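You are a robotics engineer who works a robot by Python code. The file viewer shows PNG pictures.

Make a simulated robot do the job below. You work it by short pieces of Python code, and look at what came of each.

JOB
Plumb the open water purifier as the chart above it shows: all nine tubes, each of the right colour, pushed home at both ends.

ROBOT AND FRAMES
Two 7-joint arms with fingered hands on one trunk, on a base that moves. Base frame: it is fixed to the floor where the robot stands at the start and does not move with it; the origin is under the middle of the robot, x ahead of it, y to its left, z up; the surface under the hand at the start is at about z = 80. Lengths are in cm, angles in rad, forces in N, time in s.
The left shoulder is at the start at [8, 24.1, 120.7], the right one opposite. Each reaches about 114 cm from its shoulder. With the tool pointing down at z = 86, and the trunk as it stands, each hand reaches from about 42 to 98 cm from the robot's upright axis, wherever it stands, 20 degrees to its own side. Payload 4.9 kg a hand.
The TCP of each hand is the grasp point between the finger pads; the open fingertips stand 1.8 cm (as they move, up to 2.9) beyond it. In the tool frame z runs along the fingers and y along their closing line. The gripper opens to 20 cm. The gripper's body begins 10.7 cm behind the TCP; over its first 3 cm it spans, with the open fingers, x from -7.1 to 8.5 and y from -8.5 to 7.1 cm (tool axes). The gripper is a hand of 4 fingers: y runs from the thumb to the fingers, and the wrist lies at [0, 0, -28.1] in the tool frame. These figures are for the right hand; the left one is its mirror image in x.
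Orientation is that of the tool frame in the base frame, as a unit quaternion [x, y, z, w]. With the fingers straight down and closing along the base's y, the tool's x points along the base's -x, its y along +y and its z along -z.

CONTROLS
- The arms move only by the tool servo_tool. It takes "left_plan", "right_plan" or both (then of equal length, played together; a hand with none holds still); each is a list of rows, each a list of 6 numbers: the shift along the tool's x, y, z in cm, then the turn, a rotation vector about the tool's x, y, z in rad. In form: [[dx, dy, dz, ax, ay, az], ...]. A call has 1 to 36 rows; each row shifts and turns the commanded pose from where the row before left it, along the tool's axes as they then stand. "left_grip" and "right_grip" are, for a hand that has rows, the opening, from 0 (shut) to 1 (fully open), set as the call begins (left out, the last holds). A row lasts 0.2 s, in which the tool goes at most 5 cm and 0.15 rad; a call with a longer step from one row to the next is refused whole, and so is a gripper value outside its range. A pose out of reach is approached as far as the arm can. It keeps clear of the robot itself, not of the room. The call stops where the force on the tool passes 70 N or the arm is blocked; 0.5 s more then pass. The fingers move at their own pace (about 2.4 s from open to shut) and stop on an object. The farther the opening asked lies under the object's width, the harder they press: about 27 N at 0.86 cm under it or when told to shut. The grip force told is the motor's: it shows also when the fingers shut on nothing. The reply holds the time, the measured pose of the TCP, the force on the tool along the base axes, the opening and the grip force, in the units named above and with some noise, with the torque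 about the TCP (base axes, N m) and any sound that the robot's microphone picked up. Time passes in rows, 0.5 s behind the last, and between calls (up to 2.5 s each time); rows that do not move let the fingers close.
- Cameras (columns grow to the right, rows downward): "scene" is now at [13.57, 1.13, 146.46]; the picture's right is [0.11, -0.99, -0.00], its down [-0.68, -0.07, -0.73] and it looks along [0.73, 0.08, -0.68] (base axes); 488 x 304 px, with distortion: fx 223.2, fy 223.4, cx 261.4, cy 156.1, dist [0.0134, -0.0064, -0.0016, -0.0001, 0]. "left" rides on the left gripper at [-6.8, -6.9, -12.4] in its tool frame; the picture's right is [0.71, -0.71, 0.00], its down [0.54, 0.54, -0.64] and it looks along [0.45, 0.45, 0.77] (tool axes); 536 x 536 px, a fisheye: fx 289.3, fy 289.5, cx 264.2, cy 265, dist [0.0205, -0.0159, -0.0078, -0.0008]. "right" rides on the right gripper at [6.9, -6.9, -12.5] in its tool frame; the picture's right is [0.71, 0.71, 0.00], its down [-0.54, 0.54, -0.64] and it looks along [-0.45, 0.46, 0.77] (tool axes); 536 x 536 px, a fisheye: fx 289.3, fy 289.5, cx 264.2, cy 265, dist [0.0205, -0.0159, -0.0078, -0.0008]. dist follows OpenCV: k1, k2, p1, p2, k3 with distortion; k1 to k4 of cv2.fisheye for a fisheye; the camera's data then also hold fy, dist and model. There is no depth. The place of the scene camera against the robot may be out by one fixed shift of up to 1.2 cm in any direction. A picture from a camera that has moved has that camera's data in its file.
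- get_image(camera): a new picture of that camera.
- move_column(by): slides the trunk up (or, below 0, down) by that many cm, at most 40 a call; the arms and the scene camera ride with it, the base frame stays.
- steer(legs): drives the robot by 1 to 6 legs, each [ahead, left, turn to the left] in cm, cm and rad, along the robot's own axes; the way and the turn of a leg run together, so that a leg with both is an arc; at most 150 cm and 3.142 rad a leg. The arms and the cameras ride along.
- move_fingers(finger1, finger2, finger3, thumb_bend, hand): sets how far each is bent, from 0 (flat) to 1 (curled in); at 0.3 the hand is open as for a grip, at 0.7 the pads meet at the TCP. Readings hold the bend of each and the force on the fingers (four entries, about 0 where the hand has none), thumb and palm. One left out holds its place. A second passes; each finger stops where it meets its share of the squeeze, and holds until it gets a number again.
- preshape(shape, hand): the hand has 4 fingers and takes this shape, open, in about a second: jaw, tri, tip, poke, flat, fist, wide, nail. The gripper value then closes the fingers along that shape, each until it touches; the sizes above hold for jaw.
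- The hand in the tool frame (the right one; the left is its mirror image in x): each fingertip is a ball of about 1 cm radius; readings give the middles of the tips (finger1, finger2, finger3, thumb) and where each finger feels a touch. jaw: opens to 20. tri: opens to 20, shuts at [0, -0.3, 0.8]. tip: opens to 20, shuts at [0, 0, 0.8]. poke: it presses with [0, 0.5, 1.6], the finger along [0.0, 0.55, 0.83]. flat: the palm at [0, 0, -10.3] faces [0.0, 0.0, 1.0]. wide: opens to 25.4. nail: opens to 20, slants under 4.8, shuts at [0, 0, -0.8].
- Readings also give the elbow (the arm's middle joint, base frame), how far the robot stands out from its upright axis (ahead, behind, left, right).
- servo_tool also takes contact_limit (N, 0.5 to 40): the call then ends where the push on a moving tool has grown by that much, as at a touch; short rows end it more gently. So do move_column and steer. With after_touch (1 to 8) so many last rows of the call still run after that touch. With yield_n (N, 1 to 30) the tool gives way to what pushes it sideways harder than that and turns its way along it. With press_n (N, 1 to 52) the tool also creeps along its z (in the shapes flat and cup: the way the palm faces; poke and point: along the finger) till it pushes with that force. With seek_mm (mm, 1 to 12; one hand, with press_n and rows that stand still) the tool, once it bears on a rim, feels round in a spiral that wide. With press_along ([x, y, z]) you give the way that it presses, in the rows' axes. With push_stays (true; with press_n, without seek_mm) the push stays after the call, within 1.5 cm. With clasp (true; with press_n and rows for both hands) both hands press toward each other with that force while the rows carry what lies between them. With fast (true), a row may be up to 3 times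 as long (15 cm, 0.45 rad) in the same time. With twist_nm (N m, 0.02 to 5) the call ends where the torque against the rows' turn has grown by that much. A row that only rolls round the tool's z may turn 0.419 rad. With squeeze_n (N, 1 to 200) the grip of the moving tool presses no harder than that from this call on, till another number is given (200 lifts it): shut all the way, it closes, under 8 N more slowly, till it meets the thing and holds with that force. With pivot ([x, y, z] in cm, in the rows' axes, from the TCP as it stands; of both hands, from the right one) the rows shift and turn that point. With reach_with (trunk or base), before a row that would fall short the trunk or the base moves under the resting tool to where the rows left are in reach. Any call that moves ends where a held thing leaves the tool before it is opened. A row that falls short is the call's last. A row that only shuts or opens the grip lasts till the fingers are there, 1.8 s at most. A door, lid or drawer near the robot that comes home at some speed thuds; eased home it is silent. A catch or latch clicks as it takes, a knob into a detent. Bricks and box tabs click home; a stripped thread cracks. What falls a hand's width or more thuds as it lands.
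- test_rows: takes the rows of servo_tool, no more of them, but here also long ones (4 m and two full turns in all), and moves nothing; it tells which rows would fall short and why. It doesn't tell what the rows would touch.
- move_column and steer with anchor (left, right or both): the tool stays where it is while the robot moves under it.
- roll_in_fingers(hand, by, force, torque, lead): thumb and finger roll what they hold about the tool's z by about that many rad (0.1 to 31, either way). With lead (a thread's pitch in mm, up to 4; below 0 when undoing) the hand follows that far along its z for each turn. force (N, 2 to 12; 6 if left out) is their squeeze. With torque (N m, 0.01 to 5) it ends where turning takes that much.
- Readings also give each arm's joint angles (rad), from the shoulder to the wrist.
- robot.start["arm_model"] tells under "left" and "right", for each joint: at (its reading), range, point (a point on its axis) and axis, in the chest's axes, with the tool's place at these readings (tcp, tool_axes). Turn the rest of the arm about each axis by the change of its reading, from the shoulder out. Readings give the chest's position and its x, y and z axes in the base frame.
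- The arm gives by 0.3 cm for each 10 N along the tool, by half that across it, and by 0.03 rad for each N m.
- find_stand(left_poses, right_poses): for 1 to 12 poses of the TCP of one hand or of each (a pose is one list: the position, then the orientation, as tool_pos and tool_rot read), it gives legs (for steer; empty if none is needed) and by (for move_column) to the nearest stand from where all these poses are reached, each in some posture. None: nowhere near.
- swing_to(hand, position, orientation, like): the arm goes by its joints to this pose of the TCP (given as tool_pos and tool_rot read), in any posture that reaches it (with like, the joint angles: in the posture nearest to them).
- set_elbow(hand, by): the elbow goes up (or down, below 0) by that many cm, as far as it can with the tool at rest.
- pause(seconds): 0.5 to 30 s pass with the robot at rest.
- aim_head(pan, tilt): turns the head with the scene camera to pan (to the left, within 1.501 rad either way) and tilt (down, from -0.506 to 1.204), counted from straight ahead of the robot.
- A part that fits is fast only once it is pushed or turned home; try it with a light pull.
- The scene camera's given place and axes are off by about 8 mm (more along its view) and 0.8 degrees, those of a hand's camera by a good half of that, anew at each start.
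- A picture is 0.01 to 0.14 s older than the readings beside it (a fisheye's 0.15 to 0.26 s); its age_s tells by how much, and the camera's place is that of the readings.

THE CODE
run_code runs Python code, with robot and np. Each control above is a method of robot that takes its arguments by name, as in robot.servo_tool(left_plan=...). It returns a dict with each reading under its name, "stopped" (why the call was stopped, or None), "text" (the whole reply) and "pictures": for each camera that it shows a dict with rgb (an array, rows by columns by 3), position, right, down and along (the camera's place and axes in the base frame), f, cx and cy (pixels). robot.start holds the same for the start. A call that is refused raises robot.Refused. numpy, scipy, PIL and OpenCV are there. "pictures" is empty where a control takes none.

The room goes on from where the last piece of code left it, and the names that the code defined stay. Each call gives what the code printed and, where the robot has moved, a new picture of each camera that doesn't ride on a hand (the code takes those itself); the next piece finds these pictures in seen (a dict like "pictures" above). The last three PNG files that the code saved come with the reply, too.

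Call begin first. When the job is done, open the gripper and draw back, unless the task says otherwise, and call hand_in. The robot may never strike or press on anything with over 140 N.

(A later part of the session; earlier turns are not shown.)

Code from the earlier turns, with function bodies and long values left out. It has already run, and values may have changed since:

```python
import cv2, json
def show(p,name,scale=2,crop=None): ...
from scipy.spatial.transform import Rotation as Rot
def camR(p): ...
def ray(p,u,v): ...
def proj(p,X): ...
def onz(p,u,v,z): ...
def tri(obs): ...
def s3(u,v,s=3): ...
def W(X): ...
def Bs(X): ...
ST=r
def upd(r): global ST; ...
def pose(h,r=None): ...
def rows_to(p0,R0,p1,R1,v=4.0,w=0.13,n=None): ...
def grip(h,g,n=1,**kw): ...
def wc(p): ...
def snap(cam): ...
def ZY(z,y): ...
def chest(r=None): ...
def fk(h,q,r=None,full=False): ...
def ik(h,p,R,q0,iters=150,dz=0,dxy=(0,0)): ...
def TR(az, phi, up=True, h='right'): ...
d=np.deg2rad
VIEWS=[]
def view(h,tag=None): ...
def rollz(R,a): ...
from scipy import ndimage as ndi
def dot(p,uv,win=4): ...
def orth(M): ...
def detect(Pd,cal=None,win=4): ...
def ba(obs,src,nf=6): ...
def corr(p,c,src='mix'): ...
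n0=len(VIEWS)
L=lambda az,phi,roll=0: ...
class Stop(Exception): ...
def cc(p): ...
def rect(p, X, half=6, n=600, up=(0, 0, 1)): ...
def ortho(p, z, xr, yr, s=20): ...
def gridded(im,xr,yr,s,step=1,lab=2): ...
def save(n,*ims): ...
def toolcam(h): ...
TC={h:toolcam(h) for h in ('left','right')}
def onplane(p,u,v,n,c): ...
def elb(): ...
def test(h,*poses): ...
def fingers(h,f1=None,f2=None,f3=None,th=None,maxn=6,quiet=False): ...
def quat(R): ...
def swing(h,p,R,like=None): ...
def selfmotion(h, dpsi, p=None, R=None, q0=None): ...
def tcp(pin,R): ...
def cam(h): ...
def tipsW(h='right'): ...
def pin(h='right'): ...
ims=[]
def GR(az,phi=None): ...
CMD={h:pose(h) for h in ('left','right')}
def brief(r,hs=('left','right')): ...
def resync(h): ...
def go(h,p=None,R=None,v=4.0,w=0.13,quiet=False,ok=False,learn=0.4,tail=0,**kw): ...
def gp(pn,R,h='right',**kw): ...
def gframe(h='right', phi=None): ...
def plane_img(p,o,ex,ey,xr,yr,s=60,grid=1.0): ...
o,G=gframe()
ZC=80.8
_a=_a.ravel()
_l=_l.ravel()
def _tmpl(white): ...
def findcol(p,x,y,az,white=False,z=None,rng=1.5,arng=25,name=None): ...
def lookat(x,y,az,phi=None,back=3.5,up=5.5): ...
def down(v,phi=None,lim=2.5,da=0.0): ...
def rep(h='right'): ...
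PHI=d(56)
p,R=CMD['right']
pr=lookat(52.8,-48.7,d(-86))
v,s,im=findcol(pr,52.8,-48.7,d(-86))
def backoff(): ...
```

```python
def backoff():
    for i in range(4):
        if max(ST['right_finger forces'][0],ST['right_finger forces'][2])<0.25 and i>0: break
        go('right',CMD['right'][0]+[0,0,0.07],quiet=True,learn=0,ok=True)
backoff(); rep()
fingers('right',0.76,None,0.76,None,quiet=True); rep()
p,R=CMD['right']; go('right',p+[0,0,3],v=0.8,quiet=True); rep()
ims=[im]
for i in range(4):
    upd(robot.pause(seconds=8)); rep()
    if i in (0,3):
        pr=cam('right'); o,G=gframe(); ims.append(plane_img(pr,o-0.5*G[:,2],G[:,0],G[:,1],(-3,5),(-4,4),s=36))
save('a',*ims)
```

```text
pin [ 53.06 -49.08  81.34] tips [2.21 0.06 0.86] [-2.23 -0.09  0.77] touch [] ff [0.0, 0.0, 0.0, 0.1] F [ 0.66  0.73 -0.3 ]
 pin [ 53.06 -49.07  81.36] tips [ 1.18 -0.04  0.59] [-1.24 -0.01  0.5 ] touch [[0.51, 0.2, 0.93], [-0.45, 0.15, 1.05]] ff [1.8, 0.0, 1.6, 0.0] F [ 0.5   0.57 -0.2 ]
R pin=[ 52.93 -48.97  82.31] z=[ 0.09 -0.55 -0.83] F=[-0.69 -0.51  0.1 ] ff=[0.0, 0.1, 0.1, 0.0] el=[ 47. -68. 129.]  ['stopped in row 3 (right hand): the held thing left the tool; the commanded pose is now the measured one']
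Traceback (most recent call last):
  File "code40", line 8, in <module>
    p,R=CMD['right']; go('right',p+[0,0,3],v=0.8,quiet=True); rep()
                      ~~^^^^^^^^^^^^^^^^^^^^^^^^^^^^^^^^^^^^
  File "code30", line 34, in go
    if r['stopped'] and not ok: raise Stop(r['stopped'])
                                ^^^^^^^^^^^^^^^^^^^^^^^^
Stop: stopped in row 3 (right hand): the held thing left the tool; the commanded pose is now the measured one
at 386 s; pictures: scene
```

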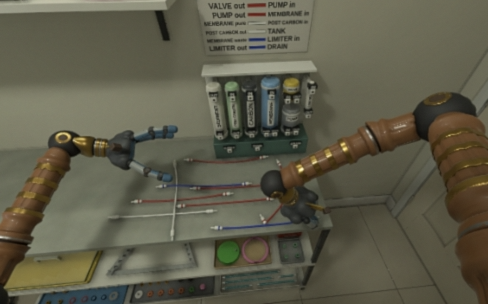

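```python
fingers('right',0.65,None,0.65,None,quiet=True)
p,R=CMD['right']; go('right',p+[0,0,5],quiet=True,squeeze_n=16)
pr=lookat(53,-48.7,d(-84),d(80)); v,s,im=findcol(pr,53,-48.7,d(-84))
r=down(v,d(90),da=0.65); rep()
backoff(); rep()
fingers('right',0.76,None,0.76,None,quiet=True); rep()
p,R=CMD['right']; go('right',p+[0,0,3],v=0.8,quiet=True); rep()
ims=[im]
for i in range(3):
    upd(robot.pause(seconds=8)); rep()
pr=cam('right'); o,G=gframe(phi=d(90)); ims.append(plane_img(pr,o-0.3*G[:,2],G[:,0],G[:,1],(-3,5),(-4,4),s=36))
save('a',*ims)
```

```text
collar at 53.22 -48.62 heading -82.5 score 0.61
R pin=[ 53.46 -49.29  81.16] z=[ 0. -0. -1.] F=[ 0.54 -0.6   2.8 ] ff=[1.3, 0.0, 1.8, 0.0] el=[ 35. -84. 126.]  ["stopped in row 10 (right hand): the force on the tool changed by as much as was asked; the commanded pose now lies on the row's line, as far along as the tool got"]
 pin [ 53.46 -49.29  81.16] tips [2.23 0.   0.82] [-2.31 -0.04  0.78] touch [[1.99, 0.03, 2.05], [-2.02, 0.02, 1.99]] ff [1.3, 0.0, 1.8, 0.0] F [ 0.54 -0.6   2.8 ]
R pin=[ 53.54 -49.49  81.32] z=[ 0. -0. -1.] F=[ 0.03 -0.22  0.5 ] ff=[0.0, 0.1, 0.1, 0.1] el=[ 35. -84. 126.]  ['stopped in row 1 (right hand): the held thing left the tool; the commanded pose is now the measured one']
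 pin [ 53.54 -49.49  81.32] tips [2.23 0.   0.82] [-2.29  0.05  0.8 ] touch [] ff [0.0, 0.1, 0.1, 0.1] F [ 0.03 -0.22  0.5 ]
 pin [ 53.54 -49.47  81.36] tips [ 1.13 -0.02  0.71] [-1.34 -0.02  0.63] touch [[0.63, 0.08, 0.95], [-0.62, -0.04, 0.94]] ff [3.8, 0.0, 3.7, 0.1] F [ 0.06 -0.13  1.2 ]
R pin=[ 53.41 -49.37  82.29] z=[ 0. -0. -1.] F=[ 0.09 -0.03  0.3 ] ff=[0.1, 0.1, 0.0, 0.0] el=[ 35. -84. 127.]  ['stopped in row 3 (right hand): the held thing left the tool; the commanded pose is now the measured one']
Traceback (most recent call last):
  File "code41", line 8, in <module>
    p,R=CMD['right']; go('right',p+[0,0,3],v=0.8,quiet=True); rep()
                      ~~^^^^^^^^^^^^^^^^^^^^^^^^^^^^^^^^^^^^
  File "code30", line 34, in go
    if r['stopped'] and not ok: raise Stop(r['stopped'])
                                ^^^^^^^^^^^^^^^^^^^^^^^^
Stop: stopped in row 3 (right hand): the held thing left the tool; the commanded pose is now the measured one
at 404 s; pictures: scene
```

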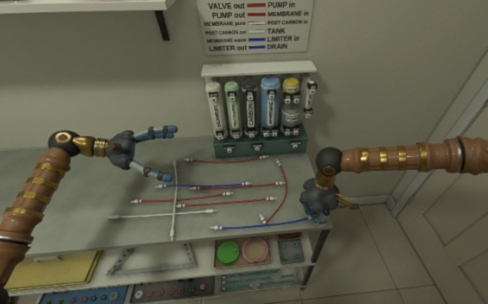

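```python
fingers('right',0.62,None,0.62,None,quiet=True)
p,R=CMD['right']; go('right',p+[0,0,8],quiet=True)
gp([62,-76,104],GR(d(-10))); elb()
def LV_(az): return TR(az,d(90),True,'left')
test('left',([62,-10,102],LV_(d(-85))),([53,-48,92],LV_(d(-83))))
go('left',[62,-10,102],LV_(d(-85))); elb()
r=upd(robot.preshape(shape='nail',hand='left')); r=grip('left',0.14,2); print(r['left_fingertips'],r['left_grip_width'],r['left_bend'])
show(cam('left'),'a',1)
```

```text
R pin=[ 62.22 -76.13 104.06] z=[ 0.55 -0.1  -0.83] F=[0.63 1.27 0.1 ] ff=[0.1, 0.2, 0.1, 0.0] el=[ 12. -92. 144.]  
elbows [ 24.23  29.47 104.36] [ 12.44 -92.49 143.95] q [1.14, 0.904, -1.182, 1.51, 1.967, -1.396, 0.358] [1.522, 1.892, -1.84, 2.21, 1.103, -0.822, -2.018]
every row is in reach
left fingertips at the last pose, as now bent (base frame): [[70.0, -38.8, 91.0], [75.3, -24.1, 91.0], [60.6, -18.9, 91.0], [55.4, -33.5, 91.0]]
L pin=[ 61.91 -10.33 100.88] z=[ 0.  0. -1.] F=[-0.    0.95  0.2 ] ff=[0.1, 0.0, 0.0, 0.1] el=[ 41.  26. 126.]  
elbows [ 41.44  25.68 126.21] [ 12.29 -92.17 143.94] q [0.75, 1.464, -1.503, 1.925, 1.491, -1.67, 1.25] [1.527, 1.895, -1.833, 2.215, 1.101, -0.82, -2.014]
[[-14.64, 0.03, -1.31], [0.06, 2.38, -0.66], [14.42, 0.01, -1.16], [-0.02, -2.33, -0.84]] 2.75 [0.0, 0.7, 0.0, 0.59]
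at 420 s; pictures: scene, a.png
```

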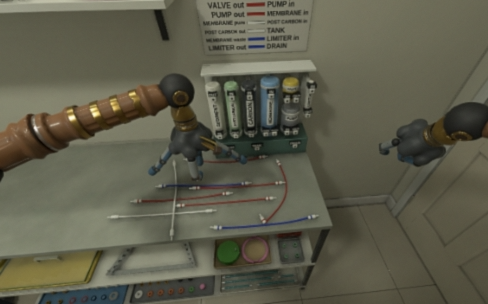

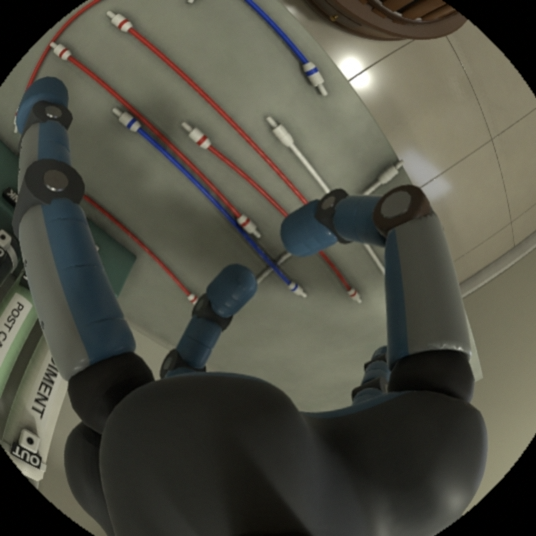

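```python
def lrep():
    t=np.array(ST['left_fingertips']); print(' L tcp',pose('left')[0],'tips',t[1],t[3],'w',ST['left_grip_width'],'touch',[x for x in ST.get('left_touch',[]) if x],'ff',ST['left_finger forces'][:4],'F',W(ST['left_wrist_force']))
def llook(x,y,az,white=False,flip=False,back=3.0,**kw):
    a=np.array([np.cos(az),np.sin(az),0]); s=-1 if flip else 1
    go('left',np.array([x,y,86.5])-s*back*a,LV_(az+(np.pi if flip else 0)),quiet=True); pl=cam('left')
    return findcol(pl,x,y,az,white,**kw)
go('left',[54,-44,92],LV_(d(-83))); elb()
v,s,im=llook(53.3,-48.6,d(-83))
a=np.array([np.cos(v[2]),np.sin(v[2]),0]); X=np.array([v[0],v[1],0])+0.75*a
go('left',X+[0,0,83],LV_(v[2]),quiet=True); go('left',X+[0,0,81.2],v=0.8,quiet=True); lrep()
r=upd(robot.servo_tool(left_plan=[[0]*6]*4,press_n=3)); lrep(); brief(r,('left',))
r=upd(robot.servo_tool(left_plan=[[0]*6]*4,left_grip=0,squeeze_n=5,press_n=3)); lrep(); brief(r,('left',))
resync('left'); go('left',CMD['left'][0]+[0,0,3.2],v=0.8,ok=True); lrep()
pl=cam('left'); p,R=pose('left')
save('a',im,plane_img(pl,p+R@[0,0,-0.6],a,np.cross([0,0,1],a),(-5,5),(-4,4),s=36))
upd(robot.pause(seconds=8)); lrep()
```

```text
L pin=[ 53.83 -43.76  90.56] z=[-0.    0.01 -1.  ] F=[-0.03 -0.09  0.3 ] ff=[0.1, 0.0, 0.0, 0.0] el=[ 50.  -2. 121.]  
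elbows [ 49.84  -2.22 120.73] [ 12.34 -92.38 144.12] q [0.072, 1.351, -1.59, 1.658, 1.346, -1.58, 1.705] [1.525, 1.897, -1.831, 2.218, 1.1, -0.824, -2.009]
collar at 53.49 -48.73 heading -82.1 score 0.59
 L tcp [ 53.61 -49.39  81.13] tips [ 0.06  2.38 -0.66] [-0.02 -2.33 -0.84] w 2.75 touch [] ff [0.1, 0.0, 0.1, 0.1] F [-0.16 -0.16 -0.6 ]
 L tcp [ 53.66 -49.38  80.78] tips [ 0.06  2.38 -0.66] [-0.02 -2.33 -0.84] w 2.75 touch [] ff [0.0, 0.1, 0.0, 0.0] F [-0.13  0.89  0.2 ]
L pin=[ 53.66 -49.38  79.98] z=[ 0.  0. -1.] F=[-0.13  0.89  0.2 ] ff=[0.0, 0.1, 0.0, 0.0] el=[ 48.  -8. 116.]  
 L tcp [ 53.66 -49.35  80.75] tips [-0.06  1.29 -0.85] [ 0.03 -1.4  -0.77] w 0.68 touch [[-0.03, 0.53, -0.01], [0.01, -0.79, 0.02]] ff [0.1, 4.7, 0.1, 0.1] F [-0.19  0.38  3.  ]
L pin=[ 53.66 -49.35  79.95] z=[-0.    0.01 -1.  ] F=[-0.19  0.38  3.  ] ff=[0.1, 4.7, 0.1, 0.1] el=[ 48.  -9. 116.]  
L pin=[ 53.82 -49.37  82.99] z=[-0. -0. -1.] F=[-0.13 -0.38 -1.2 ] ff=[0.0, 4.4, 0.1, 0.1] el=[ 48.  -8. 117.]  
 L tcp [ 53.82 -49.37  83.79] tips [-0.06  1.29 -0.85] [ 0.03 -1.4  -0.77] w 0.66 touch [[-0.12, 0.59, 0.01], [-0.03, -0.71, 0.04]] ff [0.0, 4.4, 0.1, 0.1] F [-0.13 -0.38 -1.2 ]
 L tcp [ 53.81 -49.37  83.77] tips [-0.06  1.29 -0.85] [ 0.03 -1.4  -0.77] w 0.66 touch [[-0.16, 0.61, -0.01], [0.02, -0.76, 0.02]] ff [0.1, 4.4, 0.0, 0.0] F [-0.22 -0.03  0.4 ]
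at 440 s; pictures: scene, a.png
```

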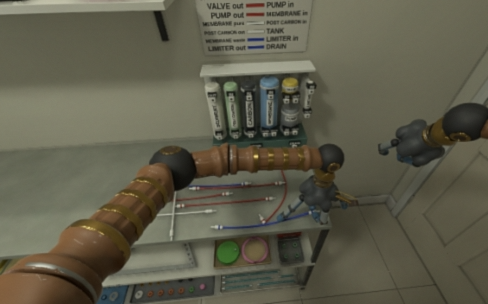

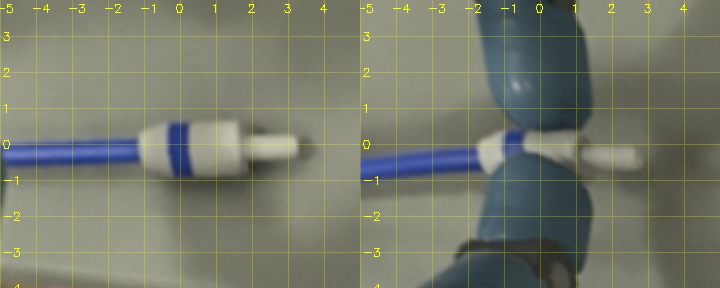

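```python
for nm,uv in dict(dip068=(308,215),pip068=(365,233),dip_nail=(0,0)).items():
    print(nm,onplane(TC['right'],*uv,[0,1,0],-1.05))
print('nail thumb dip',onplane(TC['right'],325/1.5,318/1.5,[1,0,0],1.05),'pip',onplane(TC['right'],220/1.5,315/1.5,[1,0,0],1.05))
print('tip thumb dip',onplane(TC['right'],365/1.5,347/1.5,[1,0,0],1.05),'pip',onplane(TC['right'],268/1.5,347/1.5,[1,0,0],1.05))
go('left',[60,-40,96],LV_(d(-70)),v=1.5); lrep(); elb()
# side look at the right fingers with the scene camera
fingers('right',0.68,None,0.68,None)
pr=cam('right'); pl=cam('left')
save('a',pl['rgb'],pr['rgb'])
```

```text
dip068 [ 3.48 -1.05 -1.12]
pip068 [ 5.47 -1.05 -4.62]
dip_nail [ 2.47 -1.05 -5.76]
nail thumb dip [ 1.05 -4.28 -1.84] pip [ 1.05 -6.77 -4.68]
tip thumb dip [ 1.05 -2.74 -1.7 ] pip [ 1.05 -5.48 -4.58]
L pin=[ 60.18 -40.09  95.15] z=[ 0.   -0.01 -1.  ] F=[ 0.54 -0.28  0.2 ] ff=[0.0, 4.2, 0.0, 0.0] el=[ 50.   1. 123.]  
 L tcp [ 60.18 -40.08  95.95] tips [-0.06  1.29 -0.85] [ 0.03 -1.4  -0.77] w 0.66 touch [[0.05, 0.56, 0.04], [0.01, -0.65, 0.0]] ff [0.0, 4.2, 0.0, 0.0] F [ 0.54 -0.28  0.2 ]
elbows [ 50.     0.69 122.9 ] [ 12.29 -92.12 143.76] q [0.138, 1.389, -1.517, 1.59, 1.388, -1.62, 1.782] [1.527, 1.895, -1.833, 2.217, 1.1, -0.822, -2.011]
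right [[1.5, 0.01, 1.01], [0.06, -1.88, -8.08], [-1.45, -0.01, 0.84], [0.03, 2.95, -3.28]] [0.68, 1.0, 0.68, 0.95] [0.0, 0.1, 0.1, 0.1, 0.0, 0.0] 446.4
at 447 s; pictures: scene, a.png
```

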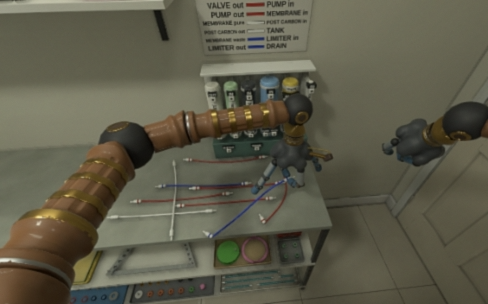

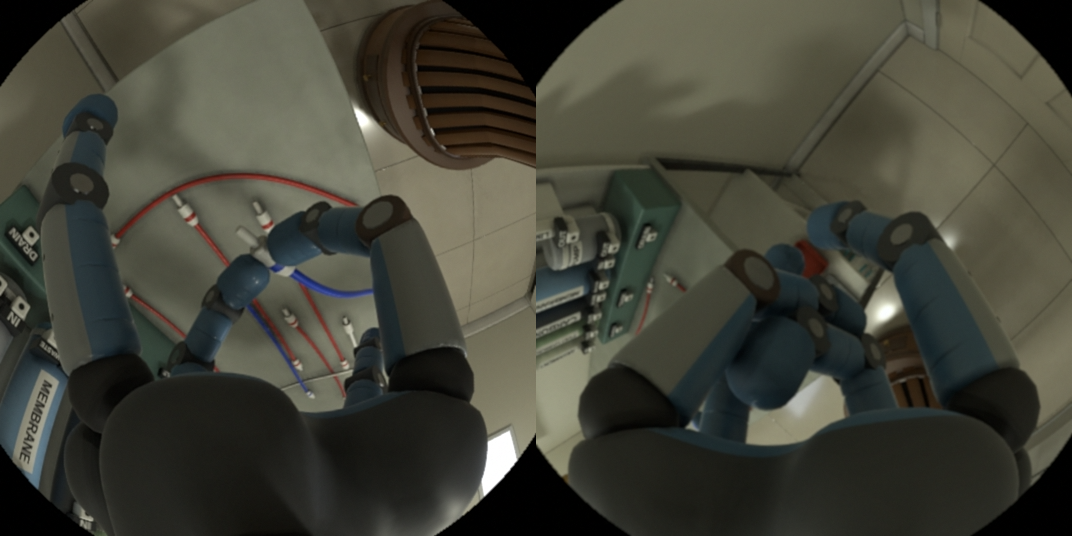

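```python
def tp(tag=''): print(tag,ST['t'],ST['right_shape'],ST['right_fingertips'],ST['right_bend'],ST['right_finger forces'][:4])
fingers('right',0.5,None,0.5,None,quiet=True); fingers('right',None,None,None,0.5,quiet=True); fingers('right',None,0.5,None,None,quiet=True)
upd(robot.preshape(shape='nail',hand='right')); grip('right',0.15,2); upd(robot.pause(seconds=1.5)); tp('nail')
fingers('right',1.0,None,None,None,quiet=True,maxn=12); tp('f1')
fingers('right',None,None,0.9,None,quiet=True,maxn=12); tp('f3')
a1=cam('right')['rgb']
upd(robot.servo_tool(right_plan=[[0,0,0.02,0,0,0]],right_grip=0.05)); tp('grip')
upd(robot.move_fingers(hand='right',finger1=1.0,finger3=0.9)); tp('retuck')
upd(robot.pause(seconds=1.5)); tp('later')
a2=cam('right')['rgb']
fingers('right',None,0.62,None,0.62,quiet=True); tp('numbers')
save('a',a1,a2,cam('right')['rgb'])
```

```text
nail 465.8 nail [[14.37, -0.01, -1.11], [-0.02, 2.55, -0.8], [-14.64, -0.06, -1.42], [0.0, -2.56, -0.68]] [0.0, 0.7, 0.0, 0.59] [0.0, 0.0, 0.0, 0.0]
f1 473.2 fingers [[-2.69, -0.03, -5.02], [-0.02, 2.55, -0.8], [-14.64, -0.06, -1.42], [0.08, -2.52, -0.77]] [0.97, 0.7, 0.0, 0.58] [0.1, 0.1, 0.1, 0.1]
f3 480.1 fingers [[-2.59, -0.02, -5.87], [-0.02, 2.55, -0.8], [1.66, 0.04, -2.63], [0.04, -2.58, -0.73]] [1.0, 0.7, 0.86, 0.58] [0.0, 0.0, 0.0, 0.0]
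grip 481.7 nail [[14.16, 0.1, -1.04], [-0.03, 1.06, -1.26], [-14.21, -0.1, -0.99], [0.04, -0.97, -1.13]] [0.0, 0.76, 0.0, 0.63] [0.0, 0.0, 0.0, 0.0]
retuck 483.0 fingers [[11.64, 0.05, 0.66], [-0.06, 1.43, -0.75], [-11.71, 0.06, 0.61], [-0.01, -1.41, -0.67]] [0.26, 0.73, 0.25, 0.63] [0.1, 0.1, 0.0, 0.0]
later 484.5 fingers [[6.74, 0.07, 1.68], [-0.06, 1.43, -0.75], [-6.73, -0.06, 1.64], [0.02, -1.56, -0.8]] [0.46, 0.73, 0.46, 0.61] [0.0, 0.0, 0.1, 0.1]
numbers 488.4 fingers [[0.68, 0.01, -0.44], [0.0, 3.04, 0.79], [-0.73, 0.0, -0.46], [0.01, -3.03, 0.83]] [0.74, 0.62, 0.74, 0.62] [0.1, 0.1, 0.0, 0.0]
at 489 s; pictures: scene, a.png
```

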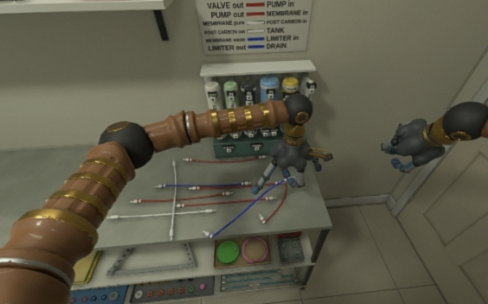

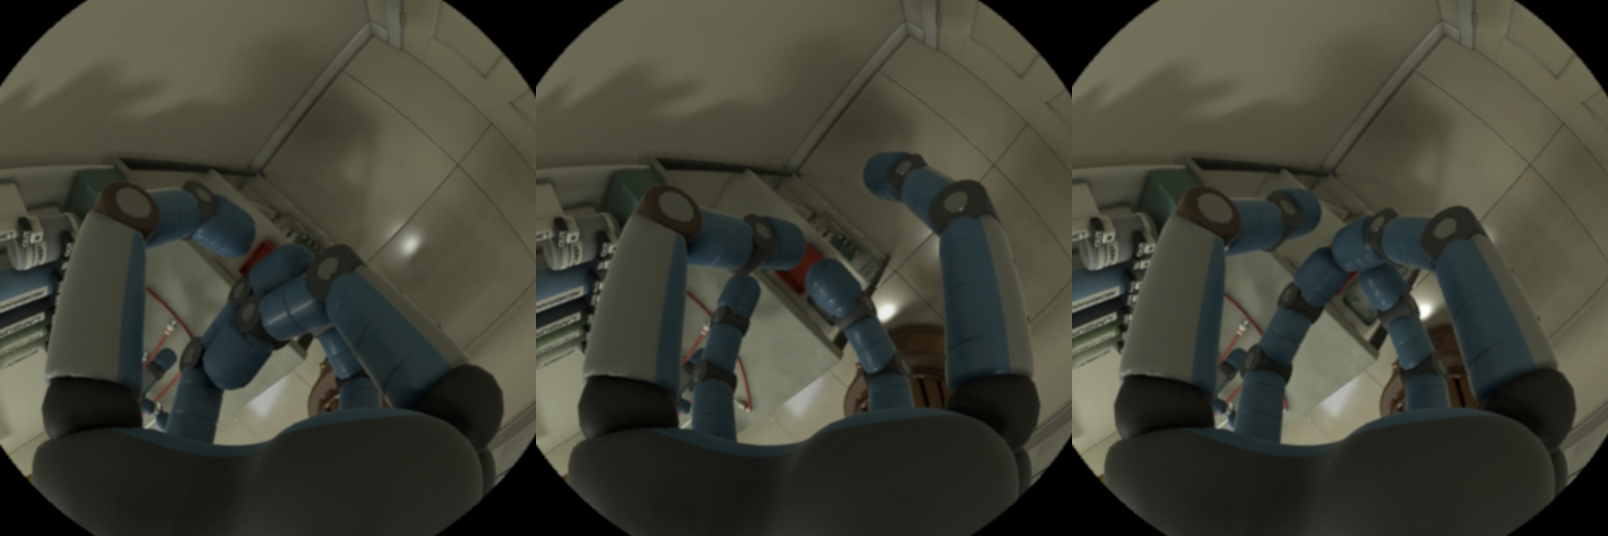

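```python
def tuck():
    fingers('right',0.5,0.5,0.5,0.5,quiet=True,maxn=12)
    fingers('right',None,1.0,None,None,quiet=True,maxn=12); fingers('right',None,None,None,1.0,quiet=True,maxn=14)
    fingers('right',0.62,None,0.62,None,maxn=12)
tuck()
def GF(a,u,phi=None):
    phi=PHI if phi is None else phi
    a=np.array(a,float); a/=np.linalg.norm(a); u=np.array(u,float); u=u-a*(u@a); u/=np.linalg.norm(u)
    return ZY(a*np.cos(phi)-u*np.sin(phi),-a*np.sin(phi)-u*np.cos(phi))
print(np.abs(GF([1,0,0],[0,0,1])-GR(0)).max())
for az in (90,60,30,0):
    a=np.array([np.cos(d(az)),np.sin(d(az)),0]); u=np.cross(a,[0,0,1])*(1)
    u=-np.cross(a,[0,0,1]) if az==90 and False else u
    for uu in (u,-u):
        R=GF(a,uu); X=np.array([68,-25,97.])
        print(az,uu,*ik('right',tcp(X,R),R,[0.7,1.2,-1.2,1.9,0.5,-1.2,-1.5]))
    for fl in (0,np.pi):
        print('  left',fl,*ik('left',X,LV_(d(az)+fl),[0.4,1.5,-1.5,1.7,1.4,-1.6,0]))
ps=snap('scene'); xr=(44,92); yr=(-58,30)
save('a',gridded(ortho(ps,80.8,xr,yr,10),xr,yr,10,step=4,lab=4))
```

```text
right [[2.97, -0.04, 0.93], [0.0, -2.38, -5.92], [-2.99, -0.03, 0.81], [0.03, 1.9, -2.39]] [0.62, 1.0, 0.62, 0.86] [0.0, 0.0, 0.0, 0.0, 0.1, 0.1] 508.6
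2.220446049250313e-16
90 [ 1. -0.  0.] [-0.02  1.14 -0.62  0.13  2.01 -2.01 -3.  ] 0.5921081749936457 [ 46.25 -50.19 110.16] 0.0
90 [-1.  0. -0.] [ 0.81  1.27 -2.23  2.06 -0.91 -0.95 -2.66] 1.1783797138772974e-15 [ 37.59 -78.12 114.68] 0.3322798887143197
  left 0 [ 0.4   1.47 -1.58  1.58  1.47 -1.56 -1.96] 1.0097606765645395e-15 [ 48.5   11.62 125.98] 0.44799907744083867
  left 3.141592653589793 [ 0.4   1.45 -1.57  1.58  1.46 -1.57  1.18] 1.5191081188788307e-15 [ 48.46  11.6  125.51] 0.4356489183474981
60 [ 0.87 -0.5   0.  ] [ 0.15  0.75 -0.31  0.86  1.78 -1.94 -3.  ] 0.12495135496957062 [ 39.4  -53.74 100.47] 0.0
60 [-0.87  0.5  -0.  ] [ 0.57  1.05 -2.09  2.03 -0.7  -1.6  -2.98] 2.2110731738235493e-15 [ 39.94 -67.42 106.4 ] 0.024685035982491943
  left 0 [ 0.4   1.47 -1.59  1.58  1.47 -1.55 -2.48] 1.737390163620623e-15 [ 48.53  11.63 126.3 ] 0.4566241551770174
  left 3.141592653589793 [ 0.4   1.46 -1.57  1.58  1.46 -1.57  0.66] 8.138651347231773e-16 [ 48.47  11.6  125.59] 0.4376468267665812
30 [ 0.5  -0.87  0.  ] [ 0.5   0.39 -0.6   1.5   1.75 -1.39 -2.88] 9.93677435695236e-16 [ 25.2  -57.74  90.53] 0.1186615392284378
30 [-0.5   0.87 -0.  ] [-0.31  1.68 -2.57  1.74  0.77 -2.01 -1.95] 0.011369549650802393 [ 48.11 -34.04 131.84] 0.0
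  left 0 [ 0.4   1.49 -1.6   1.58  1.49 -1.54 -3.  ] 0.003970551668071136 [ 48.58  11.64 126.78] 0.0
  left 3.141592653589793 [ 0.4   1.46 -1.57  1.58  1.46 -1.57  0.13] 1.097572011012329e-15 [ 48.47  11.6  125.6 ] 0.4380606375964349
0 [ 0. -1.  0.] [ 1.12  0.94 -1.94  1.91  0.34  0.09 -1.06] 2.9977108332445958e-16 [ 25.03 -80.05 102.78] 0.6302776891114628
0 [-0.  1. -0.] [-0.48  1.6  -2.57  1.23  1.26 -2.01 -2.04] 0.08021334990624836 [ 44.7  -27.1  128.49] 0.0
  left 0 [ 0.4   1.42 -1.53  1.58  1.42 -1.61  2.75] 2.077115065106838e-15 [ 48.29  11.51 124.11] 0.2567905755366362
  left 3.141592653589793 [ 0.4   1.46 -1.57  1.58  1.46 -1.57 -0.39] 9.505101412944794e-16 [ 48.47  11.6  125.61] 0.4381637415776394
at 509 s; pictures: scene, a.png
```

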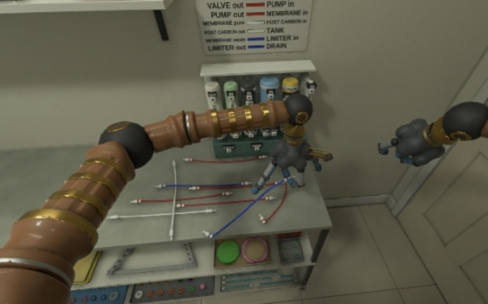

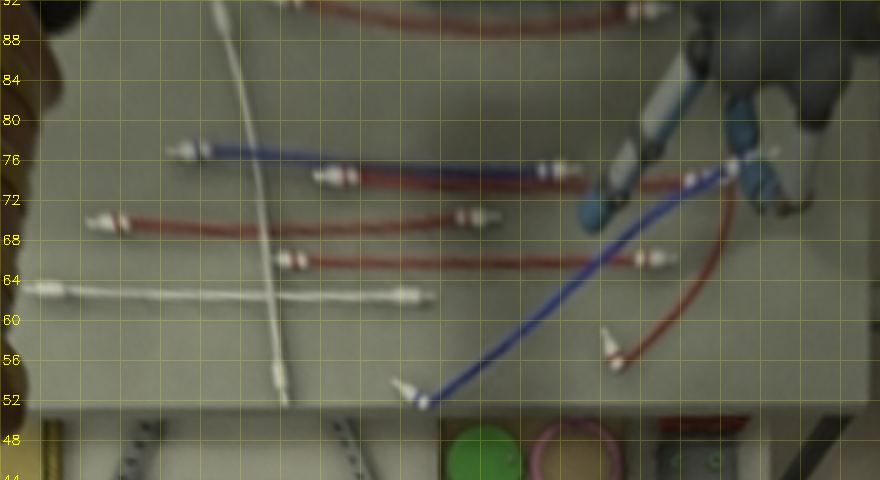

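```python
go('left',[68,-47,88],LV_(d(-62)),v=1.2); go('left',[68,-49,81.0],LV_(d(-62)),v=0.8); lrep()
grip('left',0.13,2); go('left',CMD['left'][0]+[0,0,4],quiet=True)
a=np.array([np.cos(d(-62)),np.sin(d(-62))]); c=np.array([68,-49])-0.7*a
v,s,im=llook(c[0],c[1],d(-62))
def npick(v,aL=2.45,sq=6,opn=0.11,flip=False,lift=3.2):
    a=np.array([np.cos(v[2]),np.sin(v[2]),0]); X=np.array([v[0],v[1],0])+aL*a; R=LV_(v[2]+(np.pi if flip else 0))
    go('left',X+[0,0,83.5],R,quiet=True,left_grip=opn); go('left',X+[0,0,81.3],v=0.8,quiet=True)
    r=_gq('left',X+[0,0,79.6],v=0.15,contact_limit=2.5); lrep()
    r=upd(robot.servo_tool(left_plan=[[0]*6]*4,left_grip=0,squeeze_n=sq,press_n=3)); lrep()
    resync('left'); go('left',CMD['left'][0]+[0,0,lift],v=0.8,ok=True,quiet=True); lrep()
    return a
import io,contextlib
def _gq(h,p,**kw):
    with contextlib.redirect_stdout(io.StringIO()): return go(h,p,ok=True,quiet=True,**kw)
a=npick(v)
pl=cam('left'); p,R=pose('left')
save('a',im,plane_img(pl,p+R@[0,0,-0.3],a,np.cross([0,0,1],a),(-6,4),(-4,4),s=36))
upd(robot.pause(seconds=4)); lrep()
```

```text
L pin=[ 68.2  -46.98  87.17] z=[ 0. -0. -1.] F=[ 0.95 -0.63 -0.7 ] ff=[0.1, 4.2, 0.0, 0.0] el=[ 49. -10. 120.]  
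L pin=[ 68.05 -49.05  80.31] z=[-0.01  0.01 -1.  ] F=[ 0.98 -0.54  6.1 ] ff=[0.0, 4.2, 0.1, 0.0] el=[ 47. -14. 117.]  
 L tcp [ 68.05 -49.06  81.11] tips [-0.06  1.29 -0.85] [ 0.03 -1.4  -0.77] w 0.66 touch [[0.03, 0.6, 0.11], [0.0, -0.69, 0.05]] ff [0.0, 4.2, 0.1, 0.0] F [ 0.98 -0.54  6.1 ]
collar at 67.58 -47.97 heading -64.3 score 0.79
 L tcp [ 68.66 -50.31  80.21] tips [ 0.05  2.12 -0.82] [ 0.02 -2.03 -0.82] w 2.13 touch [[-0.03, -2.0, 0.14]] ff [0.0, 0.2, 0.1, 0.0] F [-0.92  0.73  1.9 ]
 L tcp [ 68.66 -50.35  80.31] tips [ 0.    1.08 -0.84] [-0.05 -1.03 -0.77] w 0.0 touch [[0.14, 0.29, -0.46], [0.13, -0.26, -0.43]] ff [0.1, 4.2, 0.0, 0.0] F [-0.44  1.2   3.6 ]
 L tcp [ 68.59 -50.35  83.25] tips [-0.01  0.86 -0.75] [-0.03 -0.92 -0.83] w 0.0 touch [[0.04, 0.37, 0.07], [0.16, -0.36, 0.02]] ff [0.1, 2.7, 0.0, 0.1] F [ 0.76 -0.57  0.1 ]
 L tcp [ 68.61 -50.35  83.25] tips [-0.01  0.86 -0.75] [-0.03 -0.92 -0.83] w 0.0 touch [[0.23, 0.3, 0.03], [0.22, -0.37, 0.17]] ff [0.0, 4.9, 0.1, 0.0] F [-0.66  0.22 -0.3 ]
at 533 s; pictures: scene, a.png
```

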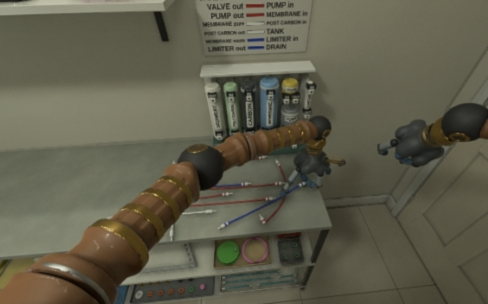

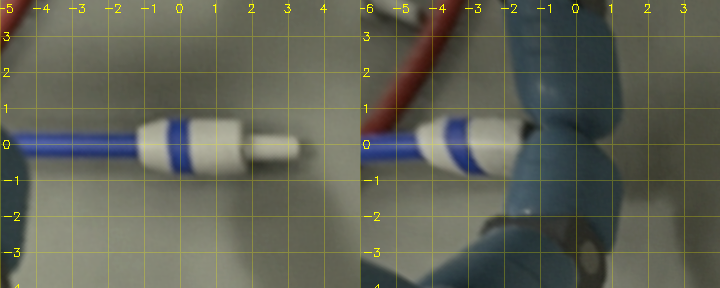

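```python
_gq('left',CMD['left'][0]*[1,1,0]+[0,0,80.7],v=0.6); grip('left',0.13,2); go('left',CMD['left'][0]+[0,0,4],quiet=True)
v,s,im=llook(v[0],v[1],v[2])
def npick(v,aL=1.1,sq=8,opn=0.125,flip=False,lift=3.2,lim=6):
    a=np.array([np.cos(v[2]),np.sin(v[2]),0]); X=np.array([v[0],v[1],0])+aL*a; R=LV_(v[2]+(np.pi if flip else 0))
    go('left',X+[0,0,83.5],R,quiet=True,left_grip=opn); go('left',X+[0,0,81.4],v=0.8,quiet=True)
    r=_gq('left',X+[0,0,80.05],v=0.15,contact_limit=lim); lrep()
    r=upd(robot.servo_tool(left_plan=[[0]*6]*4,left_grip=0,squeeze_n=sq)); lrep()
    go('left',CMD['left'][0]+[0,0,lift],v=0.8,ok=True,quiet=True); lrep()
    return a
a=npick(v)
pl=cam('left'); p,R=pose('left')
save('a',im,plane_img(pl,p+R@[0,0,-0.4],a,np.cross([0,0,1],a),(-6,4),(-4,4),s=36))
upd(robot.pause(seconds=4)); lrep()
```

```text
collar at 68.71 -49.54 heading -36.2 score 0.52
 L tcp [ 69.41 -50.29  80.21] tips [ 0.    2.17 -0.79] [ 0.   -2.16 -0.83] w 2.44 touch [[-0.03, 2.21, 0.15], [0.02, -2.21, 0.23]] ff [0.1, 0.6, 0.0, 0.0] F [ 0.19 -1.96  1.6 ]
 L tcp [ 69.4  -50.23  80.23] tips [ 0.    0.87 -0.82] [-0.02 -0.77 -0.76] w 0.03 touch [] ff [0.0, 0.0, 0.0, 0.1] F [-0.25 -0.44  0.6 ]
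 L tcp [ 69.59 -50.13  83.24] tips [-0.02  0.74 -0.8 ] [ 0.01 -0.61 -0.78] w 0.03 touch [] ff [0.1, 0.0, 0.1, 0.0] F [-0.38  0.76 -0.3 ]
 L tcp [ 69.6  -50.14  83.24] tips [-0.02  0.74 -0.8 ] [ 0.01 -0.61 -0.78] w 0.03 touch [] ff [0.0, 0.1, 0.1, 0.0] F [-0.28  0.09 -0.6 ]
at 552 s; pictures: scene, a.png
```

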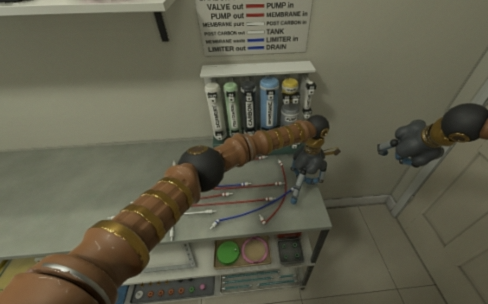

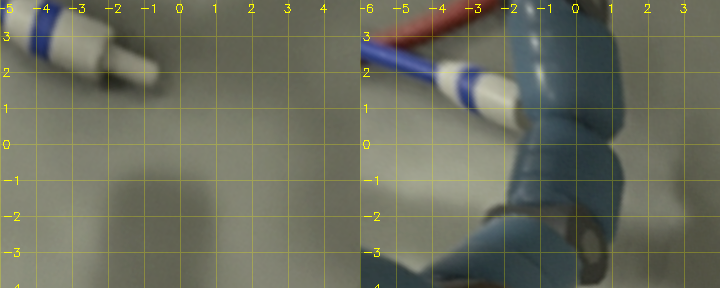

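```python
def feats(p,x,y,z,half,s=12):
    xr=(x-half,x+half); yr=(y-half,y+half); im=ortho(p,z,xr,yr,s).astype(np.float32)
    mn=cv2.GaussianBlur(im.min(2),(0,0),0.8); lum=cv2.GaussianBlur(im.mean(2),(0,0),0.8)
    k=cv2.getStructuringElement(cv2.MORPH_ELLIPSE,(int(2.4*s)|1,)*2)
    bg=cv2.morphologyEx(cv2.morphologyEx(mn,cv2.MORPH_OPEN,k),cv2.MORPH_CLOSE,cv2.getStructuringElement(cv2.MORPH_ELLIPSE,(int(3*s)|1,)*2))
    Fw=np.clip(((mn+5)/(bg+5)-1.05)/0.4,0,1)
    R_,G_,B_=im[...,0],im[...,1],im[...,2]
    Fr=np.clip(((R_-G_)/(R_+G_+10)-0.08)/0.2,0,1); Fb=np.clip(((B_-G_)/(B_+G_+10)-0.13)/0.15,0,1)
    return xr,yr,Fw,dict(red=Fr,blue=Fb)
def tm(az,white,s=12):
    n=int(3.4*s); g=np.arange(-n,n+1)/s; Y,X=np.meshgrid(-g,-g); c,sn=np.cos(az),np.sin(az)
    A=X*c+Y*sn+0.9; Lt=-X*sn+Y*c      # template centre lies 0.9 ahead of the ring
    rad=np.where(A<-1.2,-1,np.where(A<-0.3,0.55+0.15*(A+1.2)/0.9,np.where(A<1.65,0.7,np.where(A<3.1,0.32,-1))))
    T=1/(1+np.exp(np.clip((np.abs(Lt)-rad)/0.06,-30,30))); ring=(np.abs(A)<0.28)*T
    if not white: T=T-ring
    w=((A>-1.3)&(A<3.8)&(np.abs(Lt)<1.25)).astype(np.float32)
    Tm=(T-0.45)*w; Tm[(np.abs(A)<0.4)&(np.abs(Lt)<0.8)&(not white)]*=0.3
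    return (Tm/np.maximum(Tm,0).sum()).astype(np.float32),((ring-0.05*w)/ring.sum()).astype(np.float32)
def findcol(p,x,y,az,col='red',z=None,rng=4.0,arng=50):
    z=ZC if z is None else z; s=12; white=col=='white'
    xr,yr,Fw,Fc=feats(p,x,y,z,rng+4.5,s); best=(-9,)
    def run(azs,best):
        for t in azs:
            T,Tr=tm(t,white,s); m=cv2.matchTemplate(Fw.astype(np.float32),T,cv2.TM_CCORR)
            if not white: m=0.8*m+0.2*cv2.matchTemplate(Fc[col].astype(np.float32),Tr,cv2.TM_CCORR)
            j,i=np.unravel_index(m.argmax(),m.shape)
            if m[j,i]>best[0]:
                dj=di=0
                if 0<j<m.shape[0]-1 and 0<i<m.shape[1]-1:
                    dj=.5*(m[j-1,i]-m[j+1,i])/(m[j-1,i]-2*m[j,i]+m[j+1,i]-1e-9); di=.5*(m[j,i-1]-m[j,i+1])/(m[j,i-1]-2*m[j,i]+m[j,i+1]-1e-9)
                n=T.shape[0]//2; best=(float(m[j,i]),xr[1]-(j+dj+n)/s-0.9*np.cos(t),yr[1]-(i+di+n)/s-0.9*np.sin(t),t)
        return best
    best=run(az+d(np.arange(-arng,arng+1,5)),best); best=run(best[3]+d(np.arange(-4,4.1,1)),best)
    v=np.array(best[1:]); print('collar at %.2f %.2f heading %.1f score %.2f'%(v[0],v[1],np.rad2deg(v[2]),best[0]))
    a=np.array([np.cos(v[2]),np.sin(v[2]),0]); im=plane_img(p,np.array([v[0],v[1],z]),a,np.cross([0,0,1],a),(-5,5),(-4,4),s=30)
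    return v,best[0],im
def llook(x,y,az,col='red',flip=False,back=3.5,**kw):
    a=np.array([np.cos(az),np.sin(az),0]); s=-1 if flip else 1
    go('left',np.array([x,y,86.5])-s*back*a,LV_(az+(np.pi if flip else 0)),quiet=True); global pl; pl=cam('left')
    return findcol(pl,x,y,az,col,**kw)
go('left',CMD['left'][0]+[0,0,3],quiet=True,left_grip=0.125)
v,s,im=llook(67.2,-45.2,d(-62),'blue')
# check on older views too
t=[findcol(cc(VIEWS[n0]),59,-9.5,d(-90),'white',arng=180),findcol(cc(VIEWS[n0]),70.5,-4,d(90),'red',arng=180),findcol(cc(VIEWS[n0]),85,8,d(10),'white',arng=180)]
save('a',im,*[x[2] for x in t])
```

```text
collar at 67.67 -44.67 heading -58.0 score 0.74
collar at 58.91 -9.62 heading -90.0 score 0.81
collar at 70.51 -3.64 heading 90.0 score 0.82
collar at 85.51 8.71 heading 12.0 score 0.84
at 554 s; pictures: scene, a.png
```

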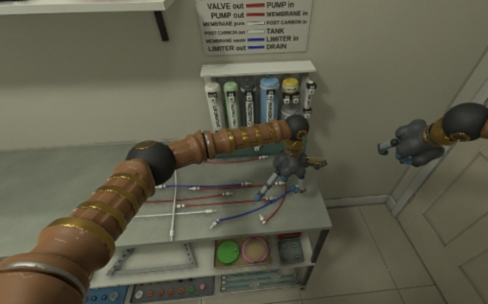

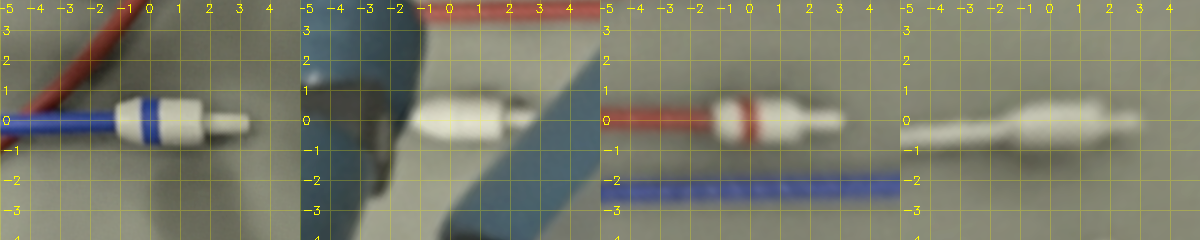

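```python
a=npick(v)
def yawto(h,p,az0,az1,Rf,v=2.0):
    p0=CMD[h][0]; n=max(1,int(np.ceil(abs(az1-az0)/d(100))))
    for i in range(1,n+1): go(h,p0+(np.array(p,float)-p0)*i/n,Rf(az0+(az1-az0)*i/n),v=v,w=0.12,quiet=True)
assert ST['left_finger forces'][1]>1
go('left',[66,-38,100],v=1.5,quiet=True); lrep()
yawto('left',[66,-28,102],v[2],d(-270),LV_); lrep(); elb()
pl=cam('left'); p,R=pose('left'); a=np.array([0,1,0])
save('a',pl['rgb'],plane_img(pl,p+R@[0,0,-0.4],a,np.cross([0,0,1],a),(-6,4),(-4,4),s=67))
```

```text
L tcp [ 68.3  -45.82  80.14] tips [-0.05  2.12 -0.8 ] [-0.02 -2.18 -0.78] w 2.53 touch [[-0.02, 2.2, 0.08], [0.0, -2.18, 0.13]] ff [0.0, 1.5, 0.1, 0.0] F [-0.89 -0.13  2.2 ]
 L tcp [ 68.43 -45.93  80.18] tips [ 0.03  1.44 -0.79] [-0.01 -1.47 -0.82] w 1.0 touch [[0.03, 0.62, -0.69], [0.08, -0.77, -0.74]] ff [0.0, 6.6, 0.1, 0.1] F [-0.45  1.52  2.8 ]
 L tcp [ 68.27 -45.64  83.39] tips [ 0.03  1.44 -0.79] [-0.01 -1.47 -0.82] w 1.0 touch [[-0.04, 0.65, -0.72], [-0.01, -0.71, -0.69]] ff [0.0, 6.4, 0.0, 0.1] F [ 0.51 -1.33 -0.1 ]
 L tcp [ 66.23 -38.13  99.79] tips [ 0.03  1.44 -0.79] [-0.01 -1.47 -0.82] w 1.0 touch [[-0.01, 0.61, -0.69], [0.01, -0.72, -0.73]] ff [0.0, 6.5, 0.0, 0.0] F [-0.    0.32 -0.6 ]
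 L tcp [ 66.05 -27.85 102.  ] tips [ 0.03  1.44 -0.79] [-0.01 -1.47 -0.82] w 1.0 touch [[-0.02, 0.6, -0.69], [-0.03, -0.65, -0.66]] ff [0.1, 6.5, 0.1, 0.0] F [-0.38 -0.19  0.  ]
elbows [ 49.35  10.58 128.38] [ 12.63 -92.11 143.88] q [0.356, 1.524, -1.527, 1.634, 1.522, -1.616, -1.874] [1.527, 1.899, -1.829, 2.218, 1.103, -0.824, -2.009]
at 577 s; pictures: scene, a.png
```

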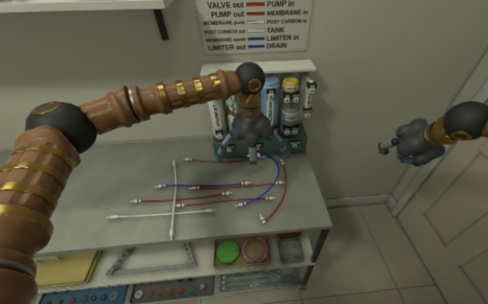

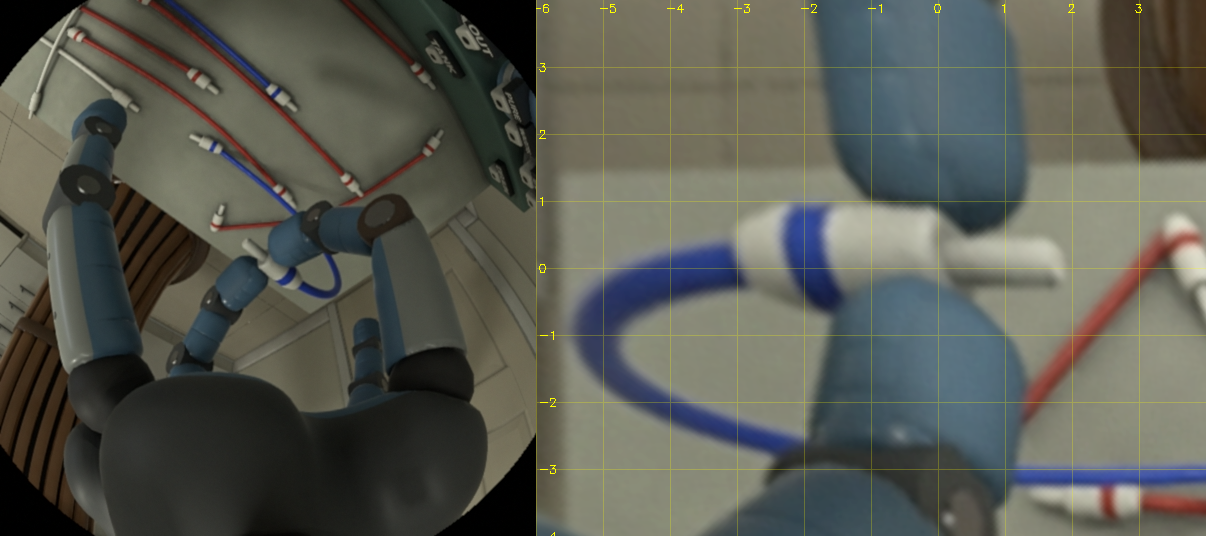

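```python
def HO(az=d(90)):
    a=np.array([np.cos(az),np.sin(az),0]); return GF(a,np.cross([0,0,1],a))
def slerp(R0,R1,t): return R0@Rot.from_rotvec(t*Rot.from_matrix(R0.T@R1).as_rotvec()).as_matrix()
RH=HO(); pL=pose('left')[0]; T=pL+[0,-1.15,0.65]
Rm=slerp(CMD['right'][1],RH,0.6)
test('right',(tcp([58,-56,103],Rm),Rm),(tcp(T-10*RH[:,2],RH),RH),(tcp(T,RH),RH))
gp([58,-56,103],Rm); gp(T-10*RH[:,2],RH); elb()
fingers('right',0.635,None,0.635,None)
gp(T-4*RH[:,2],RH,v=1.5)
pr=cam('right'); pl=cam('left')
save('a',pl['rgb'],pr['rgb'])
ey=np.array([0,1,0.]); ex=np.array([1,0,0.]); ez=np.array([0,0,1.])
save('b',plane_img(pl,T,ey,-ex,(-5,4),(-3,5),s=60),plane_img(pr,T,ey,-ez,(-5,4),(-4,4),s=60))
```

```text
right hand would fall short: row 5 (row 5: joint 4 at its end (1 is at the shoulder); short by 2.7 cm and 0.157 rad; another posture of the arm reaches the last pose; with reach_with the robot looks for a place from which the rows are in reach)
right fingertips at the last pose, as now bent (base frame): [[71.8, -6.7, 105.7], [65.2, -12.1, 102.7], [71.7, -6.8, 99.7], [71.5, -11.3, 102.7]]
R pin=[ 59.4  -60.79 103.31] z=[ 0.93 -0.01 -0.37] F=[-0.09  0.03 -0.6 ] ff=[0.0, 0.0, 0.0, 0.0] el=[ 13. -94. 129.]  ['right hand out of reach, approached as far as the arm can: row 9 (row 9: joint 4 at its end (1 is at the shoulder); short by 1.1 cm and 0.052 rad)']
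Traceback (most recent call last):
  File "code51", line 8, in <module>
    gp([58,-56,103],Rm); gp(T-10*RH[:,2],RH); elb()
    ~~^^^^^^^^^^^^^^^^^
  File "code30", line 36, in gp
    def gp(pn,R,h='right',**kw): return go(h,tcp(pn,R),R,**kw)
                                        ~~^^^^^^^^^^^^^^^^^^^^
  File "code30", line 28, in go
    if not ok: raise Stop('fell short: %s %s'%(pm-p,ev))
               ^^^^^^^^^^^^^^^^^^^^^^^^^^^^^^^^^^^^^^^^^
Stop: fell short: [ 1.43 -4.7   0.42] [-0.18 -0.02  0.24]
at 583 s; pictures: scene
```

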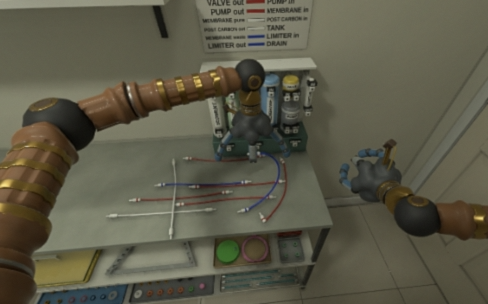

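```python
_go2=go
def go(h,p=None,R=None,chk=True,**kw):
    p0,R0=CMD[h]; p1=p0 if p is None else np.array(p,float); R1=R0 if R is None else R
    if chk and (np.linalg.norm(p1-p0)>6 or np.linalg.norm(Rot.from_matrix(R0.T@R1).as_rotvec())>0.3):
        t=robot.test_rows(**{h+'_plan':rows_to(p0,R0,p1,R1,4,0.13)[:36]})['text']
        if 'every row is in reach' not in t: raise Stop('test: '+t.split('\n')[0])
    return _go2(h,p,R,**kw)
r=upd(robot.move_column(by=7,anchor='both')); resync('left'); resync('right'); elb(); print(r['chest position'])
go('left',[69,-26,100],LV_(d(90)),v=1.5); go('left',[69,-26,100],LV_(d(90)))
pL=pose('left')[0]; T=pL+[0,-1.15,0.65]
Rm=slerp(CMD['right'][1],RH,0.3)
gp([62,-56,100],Rm); gp(T-10*RH[:,2],RH); elb()
fingers('right',0.635,None,0.635,None)
gp(T-4*RH[:,2],RH,v=1.5)
pr=cam('right'); pl=cam('left')
save('a',pl['rgb'],pr['rgb'])
ey=np.array([0,1,0.]); ex=np.array([1,0,0.]); ez=np.array([0,0,1.])
save('b',plane_img(pl,T,ey,-ex,(-5,4),(-3,5),s=60),plane_img(pr,T,ey,-ez,(-5,4),(-4,4),s=60))
```

```text
elbows [ 48.8   10.43 131.81] [ 12.59 -93.5  129.89] q [0.356, 1.447, -1.597, 1.62, 1.442, -1.55, -1.881] [1.499, 1.466, -2.286, 2.47, -0.396, -1.054, -2.112]
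[6.85, -25.04, 137.32]
L pin=[ 69.04 -26.08  99.34] z=[-0.  0. -1.] F=[ 0.73 -0.03  0.3 ] ff=[0.0, 6.3, 0.1, 0.0] el=[ 49.  10. 131.]  
L pin=[ 68.95 -26.08  99.36] z=[-0.  0. -1.] F=[ 0.13  0.06 -0.3 ] ff=[0.0, 6.4, 0.1, 0.1] el=[ 49.  10. 131.]  
R pin=[ 61.93 -56.02 100.  ] z=[ 0.97  0.14 -0.21] F=[-0.13 -0.38  0.4 ] ff=[0.1, 0.0, 0.0, 0.0] el=[ 16. -92. 126.]  
R pin=[ 60.95 -32.79 100.81] z=[0.83 0.56 0.  ] F=[ 0.98 -0.54 -0.4 ] ff=[0.0, 0.1, 0.1, 0.0] el=[ 31. -84. 122.]  
elbows [ 48.76  10.79 131.3 ] [ 30.76 -84.23 122.09] q [0.368, 1.429, -1.613, 1.543, 1.429, -1.518, -1.967] [1.023, 1.286, -2.436, 2.168, -1.159, -0.969, -2.573]
right [[2.73, -0.05, 0.92], [0.02, -1.83, -7.83], [-2.73, -0.01, 0.86], [-0.03, 2.76, -3.18]] [0.63, 1.0, 0.63, 0.94] [0.0, 0.0, 0.0, 0.0, 0.1, 0.1] 600.4
R pin=[ 65.66 -29.35 100.77] z=[0.83 0.56 0.  ] F=[-0.41  0.66  0.8 ] ff=[0.0, 0.0, 0.0, 0.0] el=[ 34. -81. 121.]
at 603 s; pictures: scene, a.png, b.png
```

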